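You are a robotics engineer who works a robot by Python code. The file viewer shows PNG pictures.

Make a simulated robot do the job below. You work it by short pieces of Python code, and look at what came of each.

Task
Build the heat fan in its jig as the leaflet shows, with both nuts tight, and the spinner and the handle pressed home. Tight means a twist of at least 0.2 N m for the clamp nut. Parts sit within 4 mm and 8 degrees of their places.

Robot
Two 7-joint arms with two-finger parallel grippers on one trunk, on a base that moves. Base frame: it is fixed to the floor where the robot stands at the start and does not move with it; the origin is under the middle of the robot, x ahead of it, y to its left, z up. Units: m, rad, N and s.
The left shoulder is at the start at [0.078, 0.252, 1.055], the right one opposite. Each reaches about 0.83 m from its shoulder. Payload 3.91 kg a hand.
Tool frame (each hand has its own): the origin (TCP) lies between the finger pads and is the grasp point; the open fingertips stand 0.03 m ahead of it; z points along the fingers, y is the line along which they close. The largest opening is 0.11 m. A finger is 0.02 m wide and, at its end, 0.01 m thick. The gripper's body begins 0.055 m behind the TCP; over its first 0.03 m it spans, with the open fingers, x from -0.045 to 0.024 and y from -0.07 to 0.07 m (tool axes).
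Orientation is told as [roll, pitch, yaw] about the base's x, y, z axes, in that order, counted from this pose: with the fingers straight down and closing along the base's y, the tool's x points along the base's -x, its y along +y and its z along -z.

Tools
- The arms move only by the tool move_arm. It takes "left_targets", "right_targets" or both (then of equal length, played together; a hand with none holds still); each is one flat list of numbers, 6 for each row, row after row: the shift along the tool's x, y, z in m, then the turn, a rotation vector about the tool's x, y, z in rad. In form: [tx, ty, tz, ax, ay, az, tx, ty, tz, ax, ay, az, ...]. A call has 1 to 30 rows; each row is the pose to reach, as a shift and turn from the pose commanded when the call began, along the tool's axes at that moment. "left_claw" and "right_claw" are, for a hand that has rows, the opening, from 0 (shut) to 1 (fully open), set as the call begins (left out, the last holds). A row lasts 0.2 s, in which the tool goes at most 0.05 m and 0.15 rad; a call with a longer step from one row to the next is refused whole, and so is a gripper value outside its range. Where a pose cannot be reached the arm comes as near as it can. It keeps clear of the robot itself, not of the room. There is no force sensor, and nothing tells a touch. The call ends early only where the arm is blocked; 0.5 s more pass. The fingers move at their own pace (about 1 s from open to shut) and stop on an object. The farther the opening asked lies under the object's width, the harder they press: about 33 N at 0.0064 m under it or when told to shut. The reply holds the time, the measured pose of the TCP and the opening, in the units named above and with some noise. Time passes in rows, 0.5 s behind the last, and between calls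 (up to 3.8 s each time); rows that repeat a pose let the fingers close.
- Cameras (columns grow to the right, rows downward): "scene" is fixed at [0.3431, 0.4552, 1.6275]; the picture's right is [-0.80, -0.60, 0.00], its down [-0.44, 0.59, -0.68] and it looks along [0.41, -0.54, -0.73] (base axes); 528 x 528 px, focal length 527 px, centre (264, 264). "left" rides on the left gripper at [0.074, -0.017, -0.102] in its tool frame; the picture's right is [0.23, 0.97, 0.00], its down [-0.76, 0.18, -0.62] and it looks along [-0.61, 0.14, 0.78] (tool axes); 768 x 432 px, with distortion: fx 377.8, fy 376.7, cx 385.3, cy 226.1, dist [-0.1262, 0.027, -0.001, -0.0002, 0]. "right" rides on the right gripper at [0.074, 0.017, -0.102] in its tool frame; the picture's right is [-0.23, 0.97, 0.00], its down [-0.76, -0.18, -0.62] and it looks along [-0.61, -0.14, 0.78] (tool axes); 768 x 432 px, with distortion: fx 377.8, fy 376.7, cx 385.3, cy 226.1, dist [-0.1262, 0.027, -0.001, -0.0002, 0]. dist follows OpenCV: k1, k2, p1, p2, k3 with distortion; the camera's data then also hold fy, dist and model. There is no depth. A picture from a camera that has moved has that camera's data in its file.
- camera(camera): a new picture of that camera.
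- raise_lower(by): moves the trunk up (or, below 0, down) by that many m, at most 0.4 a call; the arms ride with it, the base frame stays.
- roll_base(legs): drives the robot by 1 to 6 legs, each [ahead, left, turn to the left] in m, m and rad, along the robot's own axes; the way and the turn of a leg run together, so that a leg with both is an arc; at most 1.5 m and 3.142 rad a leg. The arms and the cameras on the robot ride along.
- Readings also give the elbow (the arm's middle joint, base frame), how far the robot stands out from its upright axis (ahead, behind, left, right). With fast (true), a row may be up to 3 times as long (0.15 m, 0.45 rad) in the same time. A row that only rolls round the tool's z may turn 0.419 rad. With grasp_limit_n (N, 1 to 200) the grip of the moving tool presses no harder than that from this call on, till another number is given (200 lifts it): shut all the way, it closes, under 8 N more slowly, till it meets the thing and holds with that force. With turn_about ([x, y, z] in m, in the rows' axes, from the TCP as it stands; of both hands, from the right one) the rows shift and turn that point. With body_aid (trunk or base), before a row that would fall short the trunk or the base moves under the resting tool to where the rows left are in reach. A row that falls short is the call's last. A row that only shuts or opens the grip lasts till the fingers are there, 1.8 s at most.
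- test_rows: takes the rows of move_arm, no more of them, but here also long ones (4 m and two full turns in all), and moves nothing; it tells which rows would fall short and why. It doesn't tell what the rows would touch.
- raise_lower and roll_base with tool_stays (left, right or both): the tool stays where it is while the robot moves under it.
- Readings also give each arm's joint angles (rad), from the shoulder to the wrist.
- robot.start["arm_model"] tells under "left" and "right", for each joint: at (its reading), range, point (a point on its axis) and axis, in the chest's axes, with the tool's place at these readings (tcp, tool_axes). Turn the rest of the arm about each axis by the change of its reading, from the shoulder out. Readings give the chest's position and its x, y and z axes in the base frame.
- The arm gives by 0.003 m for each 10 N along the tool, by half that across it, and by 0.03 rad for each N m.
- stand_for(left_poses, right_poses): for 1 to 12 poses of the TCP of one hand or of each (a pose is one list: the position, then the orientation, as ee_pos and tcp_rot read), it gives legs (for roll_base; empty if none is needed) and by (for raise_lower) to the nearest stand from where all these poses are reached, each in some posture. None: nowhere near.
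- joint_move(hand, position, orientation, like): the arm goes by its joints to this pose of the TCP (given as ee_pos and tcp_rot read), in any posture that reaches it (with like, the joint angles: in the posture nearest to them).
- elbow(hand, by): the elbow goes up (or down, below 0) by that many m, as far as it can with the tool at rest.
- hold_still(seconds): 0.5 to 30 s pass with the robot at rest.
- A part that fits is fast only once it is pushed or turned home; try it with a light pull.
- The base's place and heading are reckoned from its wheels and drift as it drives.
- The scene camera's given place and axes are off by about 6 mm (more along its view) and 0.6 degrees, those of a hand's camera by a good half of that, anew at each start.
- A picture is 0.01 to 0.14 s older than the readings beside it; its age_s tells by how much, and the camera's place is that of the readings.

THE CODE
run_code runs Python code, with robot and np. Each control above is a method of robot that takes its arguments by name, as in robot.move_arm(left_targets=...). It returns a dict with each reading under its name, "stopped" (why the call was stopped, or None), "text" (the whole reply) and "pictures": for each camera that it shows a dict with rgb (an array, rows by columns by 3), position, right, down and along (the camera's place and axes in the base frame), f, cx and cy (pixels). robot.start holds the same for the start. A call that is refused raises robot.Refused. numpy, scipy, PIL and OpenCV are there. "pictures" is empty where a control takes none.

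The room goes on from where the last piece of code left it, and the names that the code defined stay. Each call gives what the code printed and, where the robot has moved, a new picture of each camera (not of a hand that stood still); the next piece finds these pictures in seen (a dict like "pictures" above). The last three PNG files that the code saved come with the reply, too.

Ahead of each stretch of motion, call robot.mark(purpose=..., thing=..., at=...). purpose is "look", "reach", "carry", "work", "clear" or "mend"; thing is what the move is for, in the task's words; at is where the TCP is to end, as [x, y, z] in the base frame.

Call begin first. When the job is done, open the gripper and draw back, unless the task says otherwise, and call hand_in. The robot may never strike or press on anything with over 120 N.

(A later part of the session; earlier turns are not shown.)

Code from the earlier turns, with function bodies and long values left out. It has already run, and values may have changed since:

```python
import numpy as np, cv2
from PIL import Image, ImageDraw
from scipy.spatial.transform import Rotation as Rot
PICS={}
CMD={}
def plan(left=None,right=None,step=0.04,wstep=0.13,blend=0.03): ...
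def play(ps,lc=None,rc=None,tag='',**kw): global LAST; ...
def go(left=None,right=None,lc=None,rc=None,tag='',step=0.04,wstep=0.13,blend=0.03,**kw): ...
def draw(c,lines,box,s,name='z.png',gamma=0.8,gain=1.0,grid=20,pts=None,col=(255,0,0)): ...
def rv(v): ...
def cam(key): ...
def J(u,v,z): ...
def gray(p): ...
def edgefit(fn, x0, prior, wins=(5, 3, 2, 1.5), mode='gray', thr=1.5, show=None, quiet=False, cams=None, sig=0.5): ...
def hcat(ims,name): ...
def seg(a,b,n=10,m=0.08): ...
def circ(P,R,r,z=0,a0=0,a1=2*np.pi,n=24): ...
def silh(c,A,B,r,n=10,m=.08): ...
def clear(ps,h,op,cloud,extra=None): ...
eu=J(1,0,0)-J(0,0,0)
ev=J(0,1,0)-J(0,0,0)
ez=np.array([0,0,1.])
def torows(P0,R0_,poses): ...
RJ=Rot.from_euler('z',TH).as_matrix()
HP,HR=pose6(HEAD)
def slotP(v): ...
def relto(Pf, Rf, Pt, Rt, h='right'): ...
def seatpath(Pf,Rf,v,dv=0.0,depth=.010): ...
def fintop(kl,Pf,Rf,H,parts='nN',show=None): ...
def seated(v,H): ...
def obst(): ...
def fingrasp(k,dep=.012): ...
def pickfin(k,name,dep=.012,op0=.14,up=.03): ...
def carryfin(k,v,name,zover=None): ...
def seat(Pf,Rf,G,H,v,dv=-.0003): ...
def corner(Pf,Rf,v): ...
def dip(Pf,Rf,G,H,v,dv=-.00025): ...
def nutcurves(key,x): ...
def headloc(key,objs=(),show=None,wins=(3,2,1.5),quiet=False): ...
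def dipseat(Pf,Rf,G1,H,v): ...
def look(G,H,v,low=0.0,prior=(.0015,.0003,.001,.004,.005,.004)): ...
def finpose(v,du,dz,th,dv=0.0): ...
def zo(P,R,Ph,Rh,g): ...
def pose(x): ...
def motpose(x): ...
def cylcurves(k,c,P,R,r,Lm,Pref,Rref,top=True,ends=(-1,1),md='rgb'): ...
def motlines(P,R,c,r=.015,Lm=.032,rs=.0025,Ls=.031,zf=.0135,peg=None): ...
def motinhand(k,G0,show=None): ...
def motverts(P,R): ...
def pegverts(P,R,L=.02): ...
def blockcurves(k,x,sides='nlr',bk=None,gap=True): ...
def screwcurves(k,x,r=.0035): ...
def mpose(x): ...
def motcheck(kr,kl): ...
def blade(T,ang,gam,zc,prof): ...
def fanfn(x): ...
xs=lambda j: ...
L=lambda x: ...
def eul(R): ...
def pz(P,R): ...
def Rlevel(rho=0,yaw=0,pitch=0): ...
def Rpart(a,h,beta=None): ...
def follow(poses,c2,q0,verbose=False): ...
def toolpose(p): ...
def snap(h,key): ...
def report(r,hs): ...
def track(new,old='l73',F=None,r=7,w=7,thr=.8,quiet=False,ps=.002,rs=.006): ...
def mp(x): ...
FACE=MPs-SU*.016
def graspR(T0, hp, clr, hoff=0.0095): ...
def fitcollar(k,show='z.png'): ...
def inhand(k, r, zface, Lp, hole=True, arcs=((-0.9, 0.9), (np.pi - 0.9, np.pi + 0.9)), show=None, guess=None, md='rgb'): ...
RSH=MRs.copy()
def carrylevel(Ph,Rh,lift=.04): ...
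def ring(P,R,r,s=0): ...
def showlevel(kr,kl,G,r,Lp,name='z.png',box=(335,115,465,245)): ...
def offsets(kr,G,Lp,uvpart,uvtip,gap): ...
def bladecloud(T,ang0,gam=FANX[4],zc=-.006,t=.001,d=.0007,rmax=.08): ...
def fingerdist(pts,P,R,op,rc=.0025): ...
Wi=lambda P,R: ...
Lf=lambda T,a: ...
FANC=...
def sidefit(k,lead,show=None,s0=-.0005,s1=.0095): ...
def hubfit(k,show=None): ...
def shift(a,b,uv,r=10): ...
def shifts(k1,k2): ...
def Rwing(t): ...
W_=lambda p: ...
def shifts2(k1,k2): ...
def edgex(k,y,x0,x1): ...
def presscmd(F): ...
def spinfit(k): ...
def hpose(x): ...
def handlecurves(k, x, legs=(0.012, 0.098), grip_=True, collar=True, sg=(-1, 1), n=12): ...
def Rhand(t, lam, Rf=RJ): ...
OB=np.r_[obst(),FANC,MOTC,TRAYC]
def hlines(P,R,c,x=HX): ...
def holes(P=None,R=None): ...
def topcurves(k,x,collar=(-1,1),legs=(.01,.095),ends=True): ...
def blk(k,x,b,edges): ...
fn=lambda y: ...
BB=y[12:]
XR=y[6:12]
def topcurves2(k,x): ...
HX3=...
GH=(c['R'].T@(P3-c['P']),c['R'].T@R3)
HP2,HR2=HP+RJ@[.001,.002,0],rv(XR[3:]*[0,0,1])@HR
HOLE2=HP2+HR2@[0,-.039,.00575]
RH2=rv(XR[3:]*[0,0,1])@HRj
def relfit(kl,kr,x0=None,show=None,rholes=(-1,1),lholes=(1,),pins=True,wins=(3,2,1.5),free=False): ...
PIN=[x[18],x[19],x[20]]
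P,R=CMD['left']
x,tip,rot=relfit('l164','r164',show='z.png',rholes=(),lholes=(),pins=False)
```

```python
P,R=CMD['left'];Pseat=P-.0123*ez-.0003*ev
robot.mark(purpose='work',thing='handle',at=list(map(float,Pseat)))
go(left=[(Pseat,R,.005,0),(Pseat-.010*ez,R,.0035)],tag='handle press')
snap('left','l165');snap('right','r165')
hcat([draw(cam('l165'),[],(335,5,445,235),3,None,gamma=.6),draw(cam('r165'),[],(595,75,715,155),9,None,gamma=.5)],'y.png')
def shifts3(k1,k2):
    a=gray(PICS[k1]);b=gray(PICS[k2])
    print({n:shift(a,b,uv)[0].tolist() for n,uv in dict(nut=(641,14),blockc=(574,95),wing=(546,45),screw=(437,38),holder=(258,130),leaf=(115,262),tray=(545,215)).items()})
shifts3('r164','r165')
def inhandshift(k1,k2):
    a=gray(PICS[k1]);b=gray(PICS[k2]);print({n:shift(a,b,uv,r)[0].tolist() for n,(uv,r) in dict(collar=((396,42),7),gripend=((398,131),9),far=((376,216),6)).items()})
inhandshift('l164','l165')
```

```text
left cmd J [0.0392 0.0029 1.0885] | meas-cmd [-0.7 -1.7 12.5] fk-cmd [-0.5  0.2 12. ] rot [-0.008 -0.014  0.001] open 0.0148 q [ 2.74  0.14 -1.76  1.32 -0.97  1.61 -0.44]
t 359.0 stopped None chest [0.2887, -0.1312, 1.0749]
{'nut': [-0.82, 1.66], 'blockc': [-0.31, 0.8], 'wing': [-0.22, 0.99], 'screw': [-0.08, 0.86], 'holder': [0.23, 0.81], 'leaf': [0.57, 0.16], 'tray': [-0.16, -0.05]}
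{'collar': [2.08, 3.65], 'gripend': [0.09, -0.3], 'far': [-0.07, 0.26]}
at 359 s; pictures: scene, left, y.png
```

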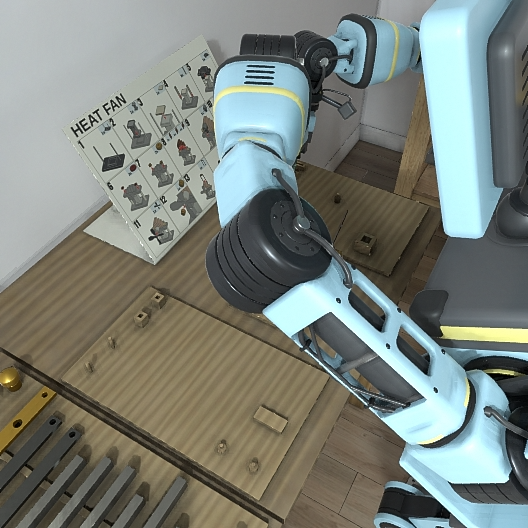

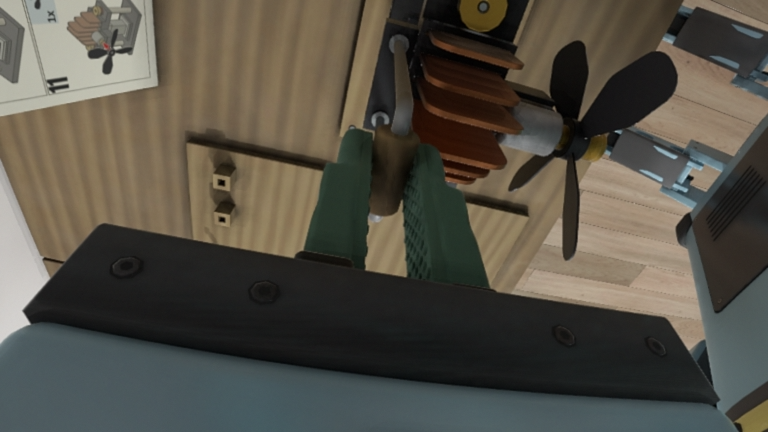

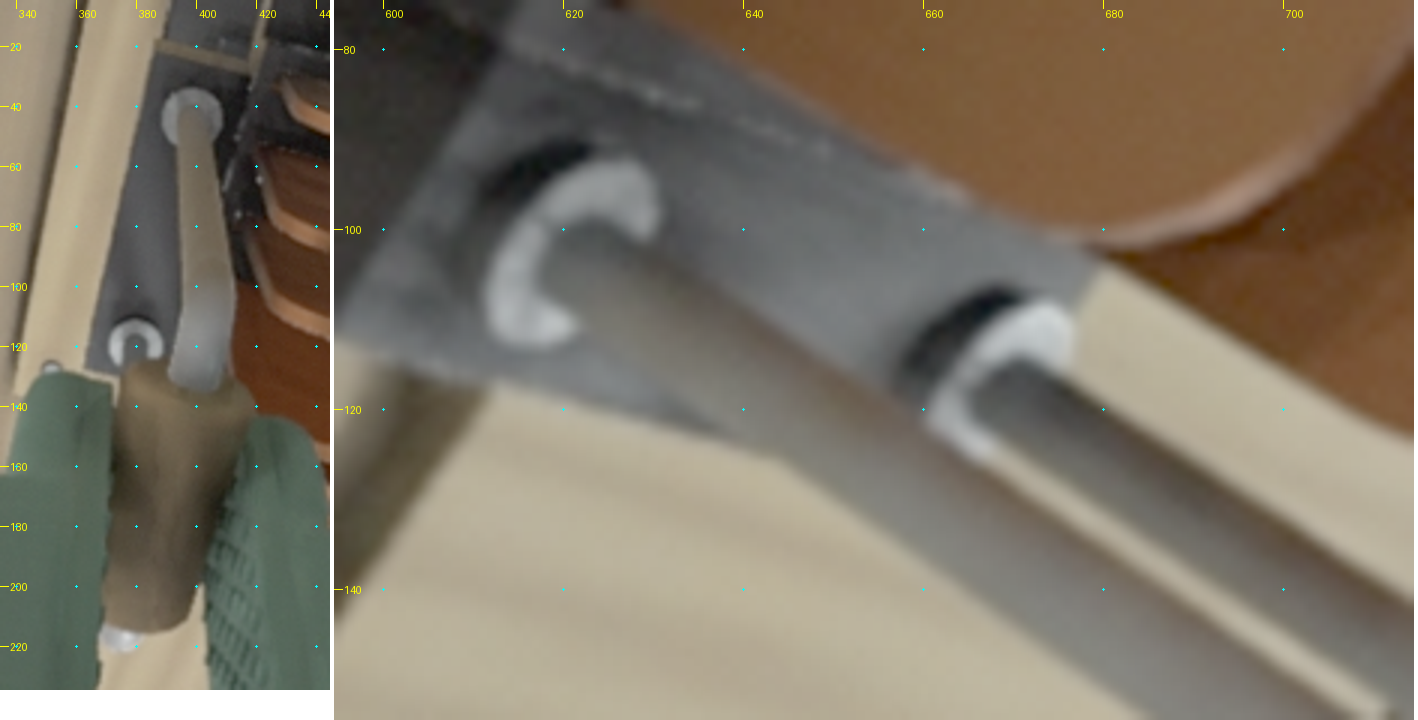

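```python
P,R=CMD['left']
play({'left':[(P-.002*ez,R),(P-.004*ez,R),(P-.004*ez,R)]},tag='handle press2')
snap('left','l166');snap('right','r166');shifts3('r164','r166');inhandshift('l164','l166')
hcat([draw(cam('l166'),[],(335,5,445,235),3,None,gamma=.6),draw(cam('r166'),[],(595,75,715,155),9,None,gamma=.5)],'y.png')
```

```text
left cmd J [0.0392 0.0029 1.0845] | meas-cmd [-1.2 -0.7 13.8] fk-cmd [-1.2 -0.3 13.7] rot [-0.013 -0.016  0.001] open 0.0148 q [ 2.74  0.15 -1.76  1.33 -0.97  1.6  -0.44]
t 360.0 stopped None chest [0.2883, -0.1312, 1.0748]
{'nut': [-1.3, 1.77], 'blockc': [-0.98, 1.02], 'wing': [-1.06, 1.29], 'screw': [-0.43, 1.07], 'holder': [0.11, 1.02], 'leaf': [0.6, 0.24], 'tray': [-0.94, 0.74]}
{'collar': [3, 6], 'gripend': [0.27, 1.92], 'far': [-0.2, 3.42]}
at 360 s; pictures: scene, y.png
```

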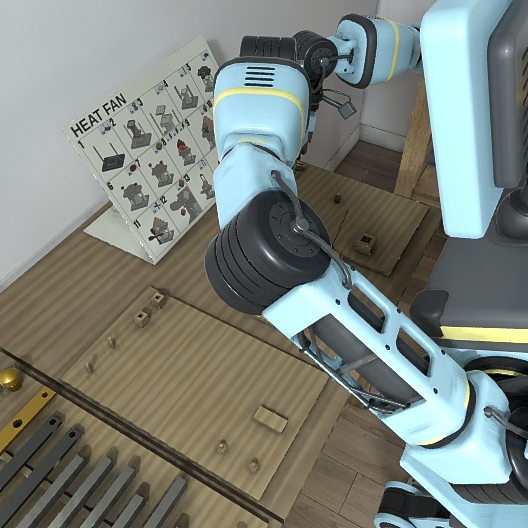

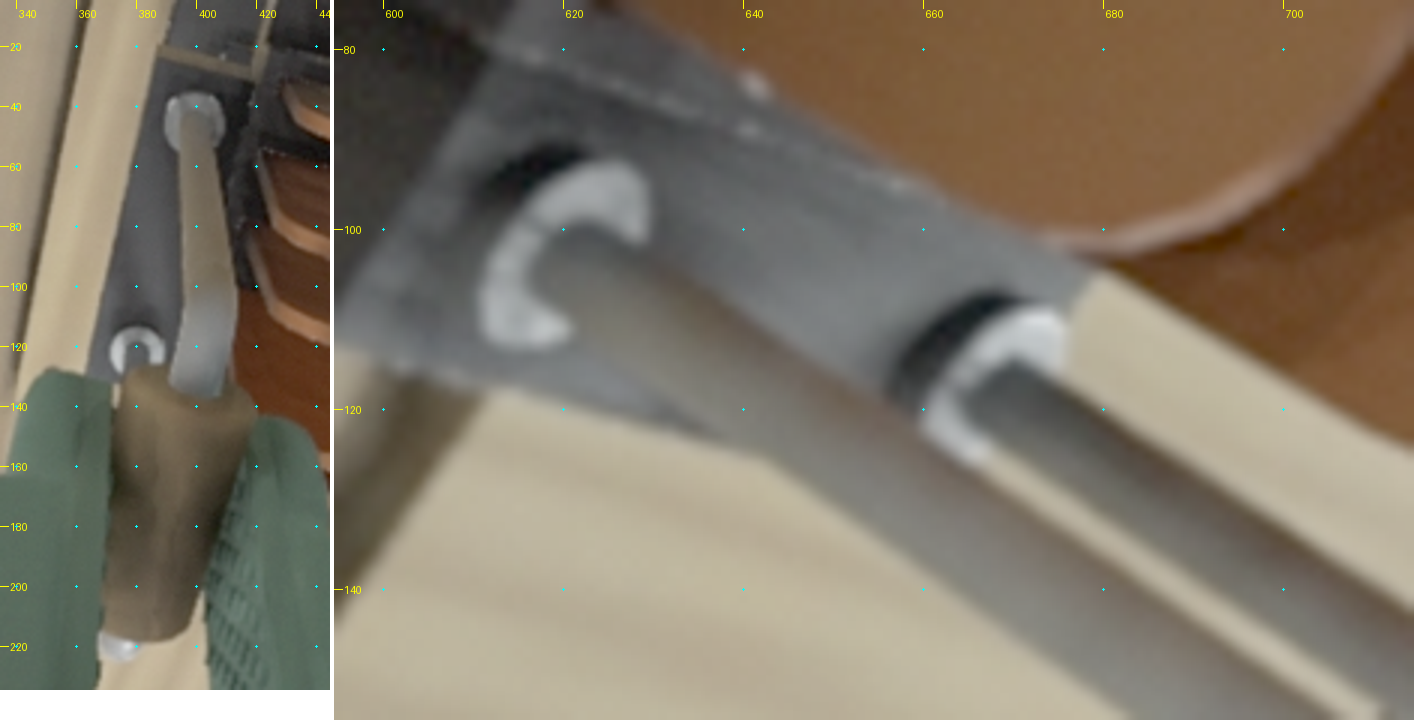

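```python
P,R=CMD['left'];Pn_=P+.0118*ez
play({'left':[(P+a*ez,R) for a in(.004,.008,.0118)]},tag='handle unload')
snap('left','l167');snap('right','r167')
play({'left':[(Pn_,R)]*2+[(Pn_+a*ez,R) for a in(.002,.004,.006)]},lc=0,tag='handle pull',grasp_limit_n=4)
snap('left','l168');snap('right','r168');shifts3('r167','r168');inhandshift('l167','l168')
hcat([draw(cam(k),[],(595,75,695,145),8,None,gamma=.5) for k in('r167','r168')],'y.png')
```

```text
left cmd J [0.0392 0.0029 1.0963] | meas-cmd [-1.1 -0.8  1.9] fk-cmd [-1.3 -0.9  2.1] rot [-0.01 -0.01 -0.  ] open 0.0147 q [ 2.74  0.14 -1.76  1.32 -0.97  1.61 -0.44]
t 360.8 stopped None chest [0.2893, -0.1312, 1.075]
left cmd J [0.0392 0.0029 1.1023] | meas-cmd [-0.1 -0.7  1.9] fk-cmd [-1.  -0.7  0.5] rot [-0.    -0.003  0.   ] open 0.0156 q [ 2.74  0.13 -1.76  1.3  -0.96  1.64 -0.44]
t 362.4 stopped None chest [0.2894, -0.1309, 1.0751]
{'nut': [-0.02, -0.68], 'blockc': [-0.07, -0.27], 'wing': [-0.15, -0.04], 'screw': [-0.24, -0.25], 'holder': [-0.45, -0.4], 'leaf': [-0.56, -0.15], 'tray': [-0.26, -0.29]}
{'collar': [-1.36, -4.03], 'gripend': [0, -6], 'far': [5, -6]}
at 362 s; pictures: scene, left, y.png
```

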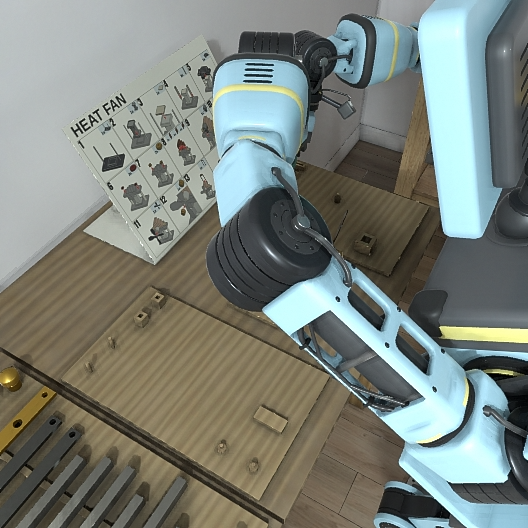

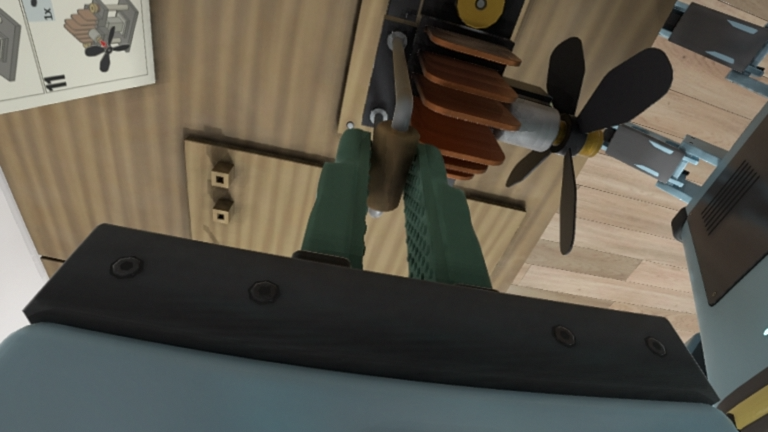

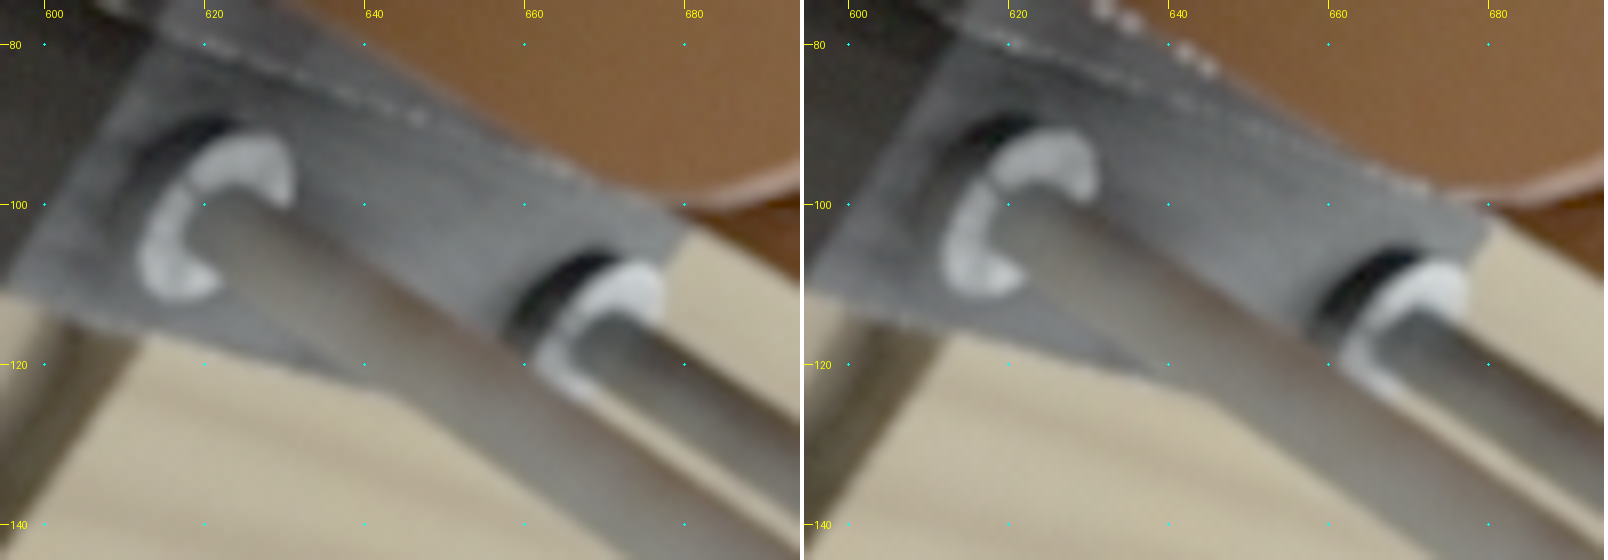

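```python
P,R=CMD['left']
play({'left':[(P+a*ez,R) for a in(.0012,.0024,.0036)]},tag='handle pull2')
snap('left','l169');snap('right','r169');shifts3('r168','r169');inhandshift('l168','l169')
a=gray(PICS['r168']);b=gray(PICS['r169']);print('collars',shift(a,b,(620,100),9),shift(a,b,(668,115),8))
a=gray(PICS['l168']);b=gray(PICS['l169']);print({n:shift(a,b,uv,8)[0].tolist() for n,uv in dict(blk1=(220,178),blk2=(222,215),tray=(186,138),nut=(480,12),hub=(572,135)).items()})
hcat([draw(cam(k),[],(595,75,695,145),8,None,gamma=.5) for k in('r168','r169')],'y.png')
```

```text
left cmd J [0.0392 0.0029 1.1059] | meas-cmd [ 0.9 -0.  -0.1] fk-cmd [-1.2 -0.  -0. ] rot [-0.002 -0.002 -0.001] open 0.0159 q [ 2.75  0.14 -1.75  1.3  -0.96  1.64 -0.45]
t 363.3 stopped None chest [0.2896, -0.1311, 1.0751]
{'nut': [0.86, -0.13], 'blockc': [0.72, 0.05], 'wing': [0.92, 0.01], 'screw': [0.38, -0.01], 'holder': [0.43, 0.22], 'leaf': [0.28, 0.25], 'tray': [0.46, 0.45]}
{'collar': [-0.07, -1.57], 'gripend': [0.01, -4.44], 'far': [0, -6]}
collars (array([0.78, 0.04]), np.float32(0.99)) (array([ 0.74, -0.08]), np.float32(0.99))
{'blk1': [0.98, -1.81], 'blk2': [0.74, -1.88], 'tray': [1.13, -1.52], 'nut': [-1.13, -1.44], 'hub': [-1.61, -2.54]}
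at 363 s; pictures: scene, left, y.png
```

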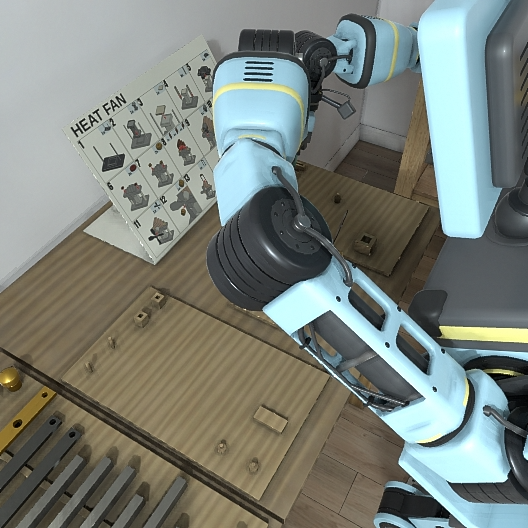

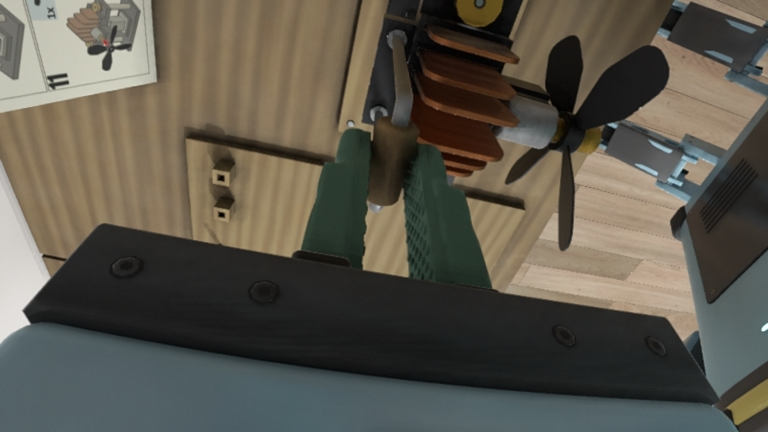

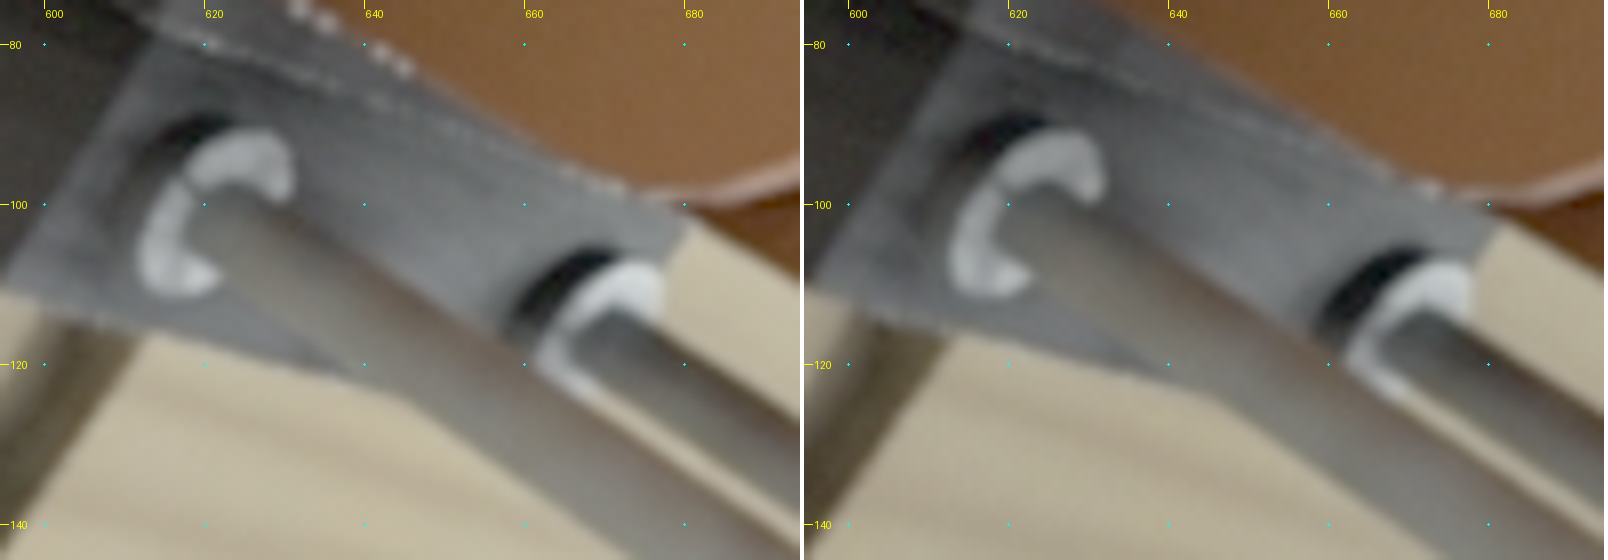

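```python
a=gray(PICS['r155']);b=gray(PICS['r156'])
print({n:shift(a,b,uv,r)[0].tolist() for n,(uv,r) in dict(spin_far=((395,194),8),spin_farL=((381,189),6),spin_farR=((409,189),6),spin_near=((394,150),8),tipL=((358,153),7),tipR=((420,139),7),bladeL=((240,40),10),bladeR=((535,15),10),fin=((460,130),6),nut=((375,45),10)).items()})
def spinhand(k):
    c=cam(k);Rr=np.c_[c['R'][:,1],-c['R'][:,0],c['R'][:,2]]
    fn=lambda x:[(k,circ(c['P']+c['R']@[0,x[0],x[1]],Rr,.00995,0,.6,2.5,20),0,'rgb')]
    x=edgefit(fn,[0.0004,.0235],[.001,.003],wins=(4,2.5,1.5),quiet=True);return x*1e3
for k in('r154','r155','r156','r157'): print(k,spinhand(k))
hcat([draw(cam(k),[],(350,120,440,210),8,None,gamma=.5) for k in('r155','r156')],'y.png')
a=gray(PICS['l155']);b=gray(PICS['l156'])
print({n:shift(a,b,uv,r)[0].tolist() for n,(uv,r) in dict(fingertip=((606,116),7),fingertop=((634,86),6),collar=((572,70),8),hubedge=((604,74),6),motor=((562,45),10),motorfoot=((548,100),6),nut=((402,121),10),tray=((130,58),10),leaf=((70,25),10)).items()})
for k in('l155','l156'):
    r=PICS[k]['reply'];print(k,r['left_ee_pos'],r['right_ee_pos'],r['left_joint angles'],r['right_joint angles'])
```

```text
{'spin_far': [0.01, -1.52], 'spin_farL': [0.89, -1.04], 'spin_farR': [-0.78, -0.86], 'spin_near': [-0.23, -2.06], 'tipL': [0.62, 0.02], 'tipR': [-0.08, -0.51], 'bladeL': [2.94, -0.06], 'bladeR': [-0.98, 0.66], 'fin': [0.22, -0.22], 'nut': [0.18, 1.03]}
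r154 [ 0.2729 23.1495]
r155 [ 0.1207 22.7035]
r156 [ 0.1513 23.7534]
r157 [-0.1721 23.9259]
{'fingertip': [2.32, 1.75], 'fingertop': [2.19, 2.35], 'collar': [2.59, 1.03], 'hubedge': [1.72, 1.94], 'motor': [2.71, 0.63], 'motorfoot': [1.2, 0.17], 'nut': [-0.01, 0.01], 'tray': [-0.08, 0.03], 'leaf': [-0.26, 0.11]}
l155 [0.6853, -0.009, 0.9583] [0.5734, -0.0957, 0.9863] [1.915, 0.63, -1.391, 1.318, -0.49, 0.925, -1.379] [2.649, -0.066, -2.183, 2.183, -2.616, 1.857, -0.707]
l156 [0.6853, -0.009, 0.9583] [0.5719, -0.0954, 0.9857] [1.916, 0.63, -1.391, 1.319, -0.49, 0.925, -1.379] [2.648, -0.068, -2.182, 2.189, -2.613, 1.864, -0.705]
at 363 s; pictures: y.png
```

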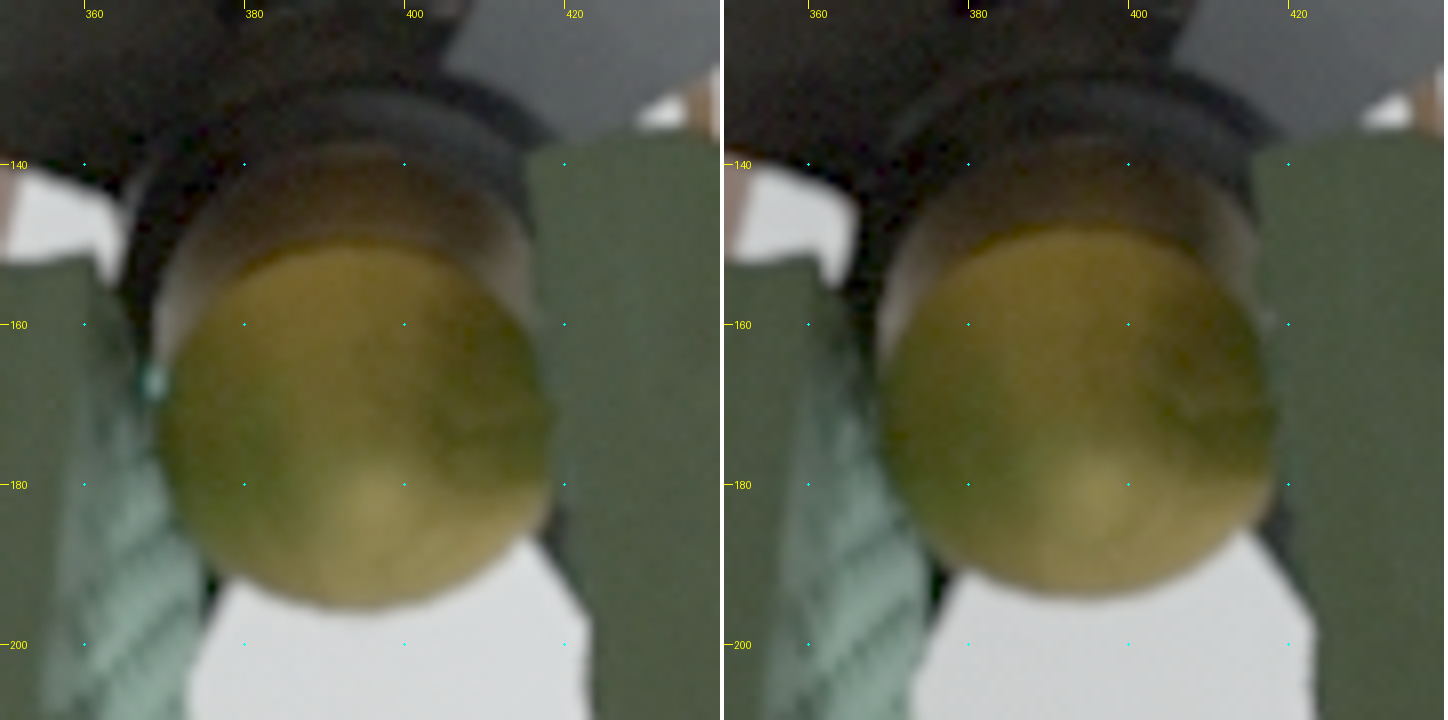

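```python
P,R=CMD['left'];Pr,Rr_=CMD['right']
Pe=J(-.03,.20,1.15);Pre=Pr+RJ@[-.04,-.05,.04]
ps=plan(left=[(P+.035*ez,R,.018,.015),(Pe,R,.04)],right=[(Pre,Rr_,.04)])
ps={'left':[(P-.0005*ez,R)]*2+ps['left'],'right':[(Pr,Rr_)]*2+ps['right']}
HIN=np.array([HOLE2+s*.024*ev+z*ez for s in(-1,1) for z in np.arange(0,.12,.004)]+[HOLE2+s*ev+.122*ez for s in np.arange(-.02,.021,.004)])
print(clear(ps,'left',.11,np.r_[obst(),FANC,HIN]),clear(ps,'right',.11,np.r_[OB,HIN]))
t=robot.test_rows(left_targets=torows(*CMD['left'],ps['left']),right_targets=torows(*CMD['right'],ps['right']))['text'];print(t)
if t.startswith('every'):
    robot.mark(purpose='clear',thing='handle',at=list(map(float,Pe)))
    play(ps,lc=1,rc=1,tag='clear',grasp_limit_n=200)
    snap('left','l170');snap('right','r170')
```

```text
[34, 34, 45, 56, 50, 57, 82, 110, 138, 153] [52, 52, 54, 59, 65, 72, 80, 87, 95, 98]
every row is in reach
left cmd J [-0.03  0.2   1.15] | meas-cmd [-0.5 -1.6  2.2] fk-cmd [-0.3 -1.9  2.7] rot [-0.006 -0.007 -0.001] open 0.1102 q [ 2.82  0.71 -1.61  1.74 -0.97  1.86 -0.46]
right cmd J [ 0.042  -0.2052  1.0569] | meas-cmd [-0.1 -1.2 -0.1] fk-cmd [ 0.3 -2.3  0.6] rot [ 0.005 -0.003  0.003] open 0.11 q [ 2.55  0.86 -1.61  1.73 -1.07  1.53 -2.73]
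t 366.8 stopped None chest [0.2907, -0.1317, 1.0735]
at 367 s; pictures: scene, right, left
```

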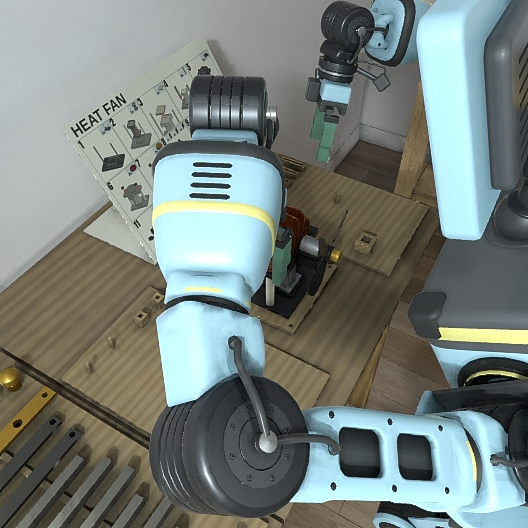

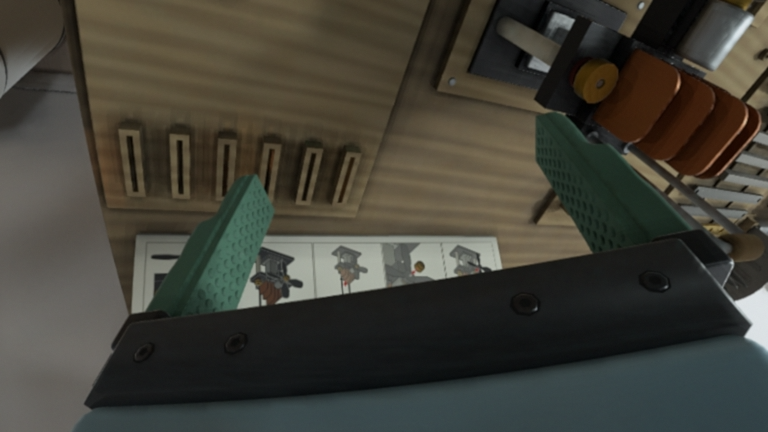

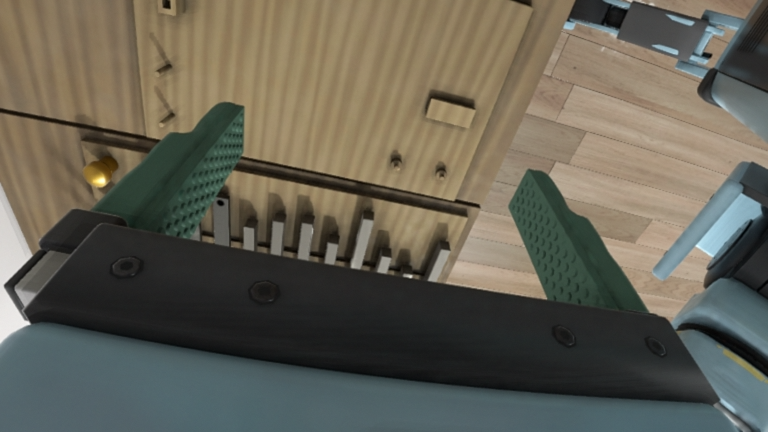

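```python
c=cam('r170');Ps=HOLE2+.004*ez
hcat([draw(c,hlines(Ps,RH2,c,HX3)+[ring(FACE+RJ@[.001,.002,0],RSH,.014)],(430,0,768,290),3,None,gamma=.55)],'z.png')
s=robot.camera(camera='scene')['pictures']['scene'];im=Image.fromarray(s['rgb'])
hcat([im.crop((250,190,380,345)).resize((780,930),Image.LANCZOS)],'y.png')
hcat([draw(cam('l169'),[],(330,0,690,260),3,None,gamma=.55)],'x.png')
```

```text
at 367 s; pictures: z.png, y.png, x.png
```

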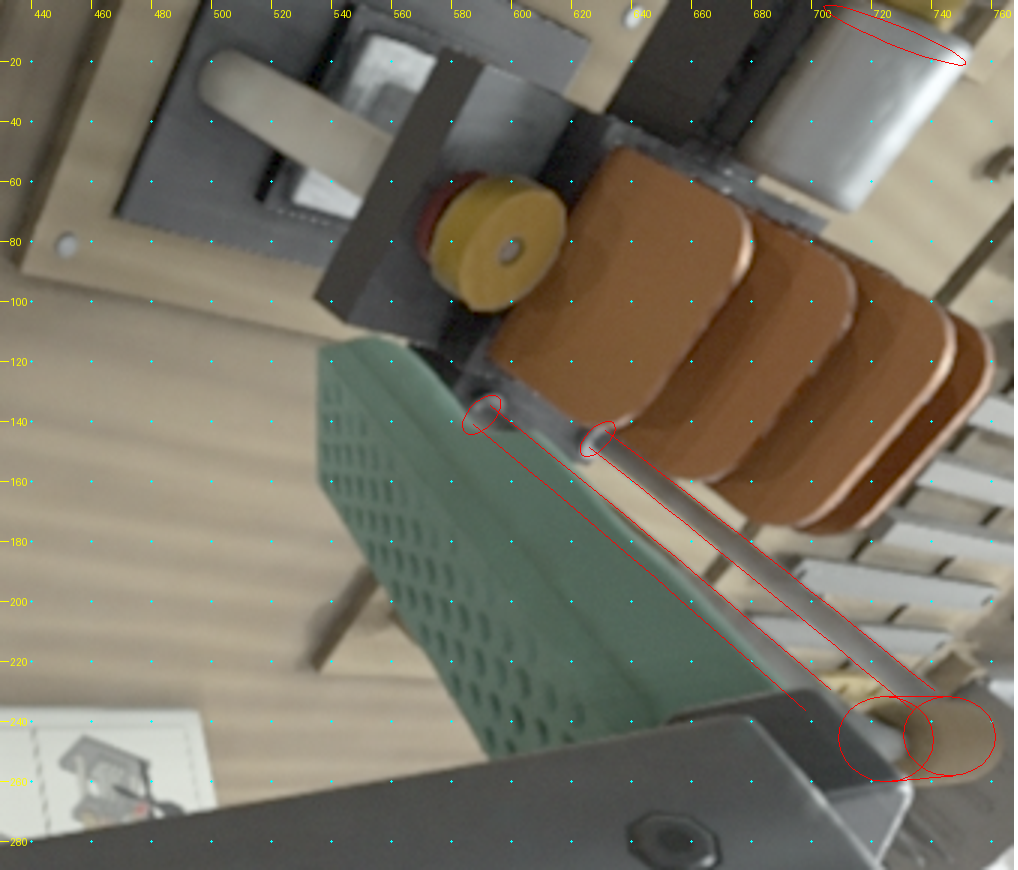

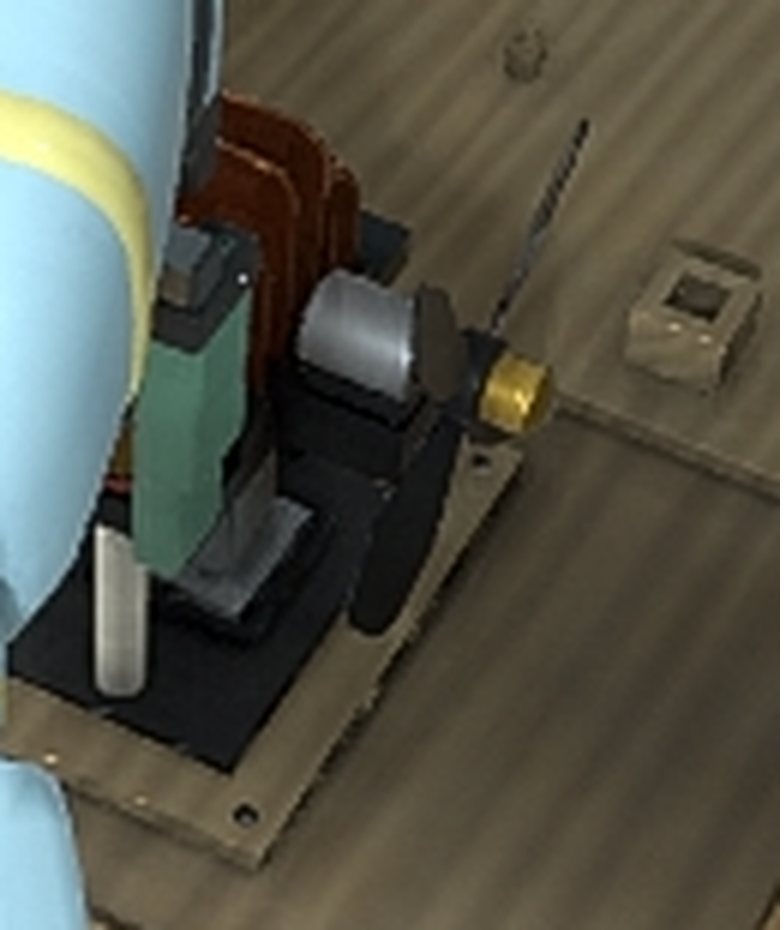

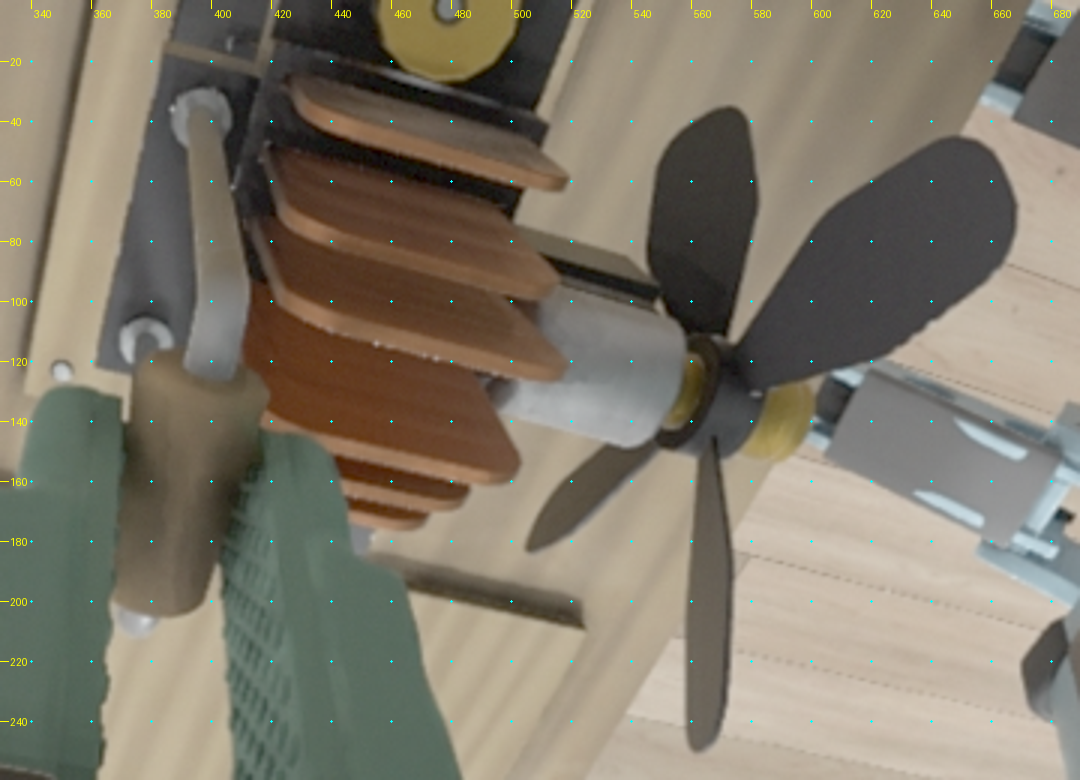

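Request:
hand_in()

```text
Handed in.
```

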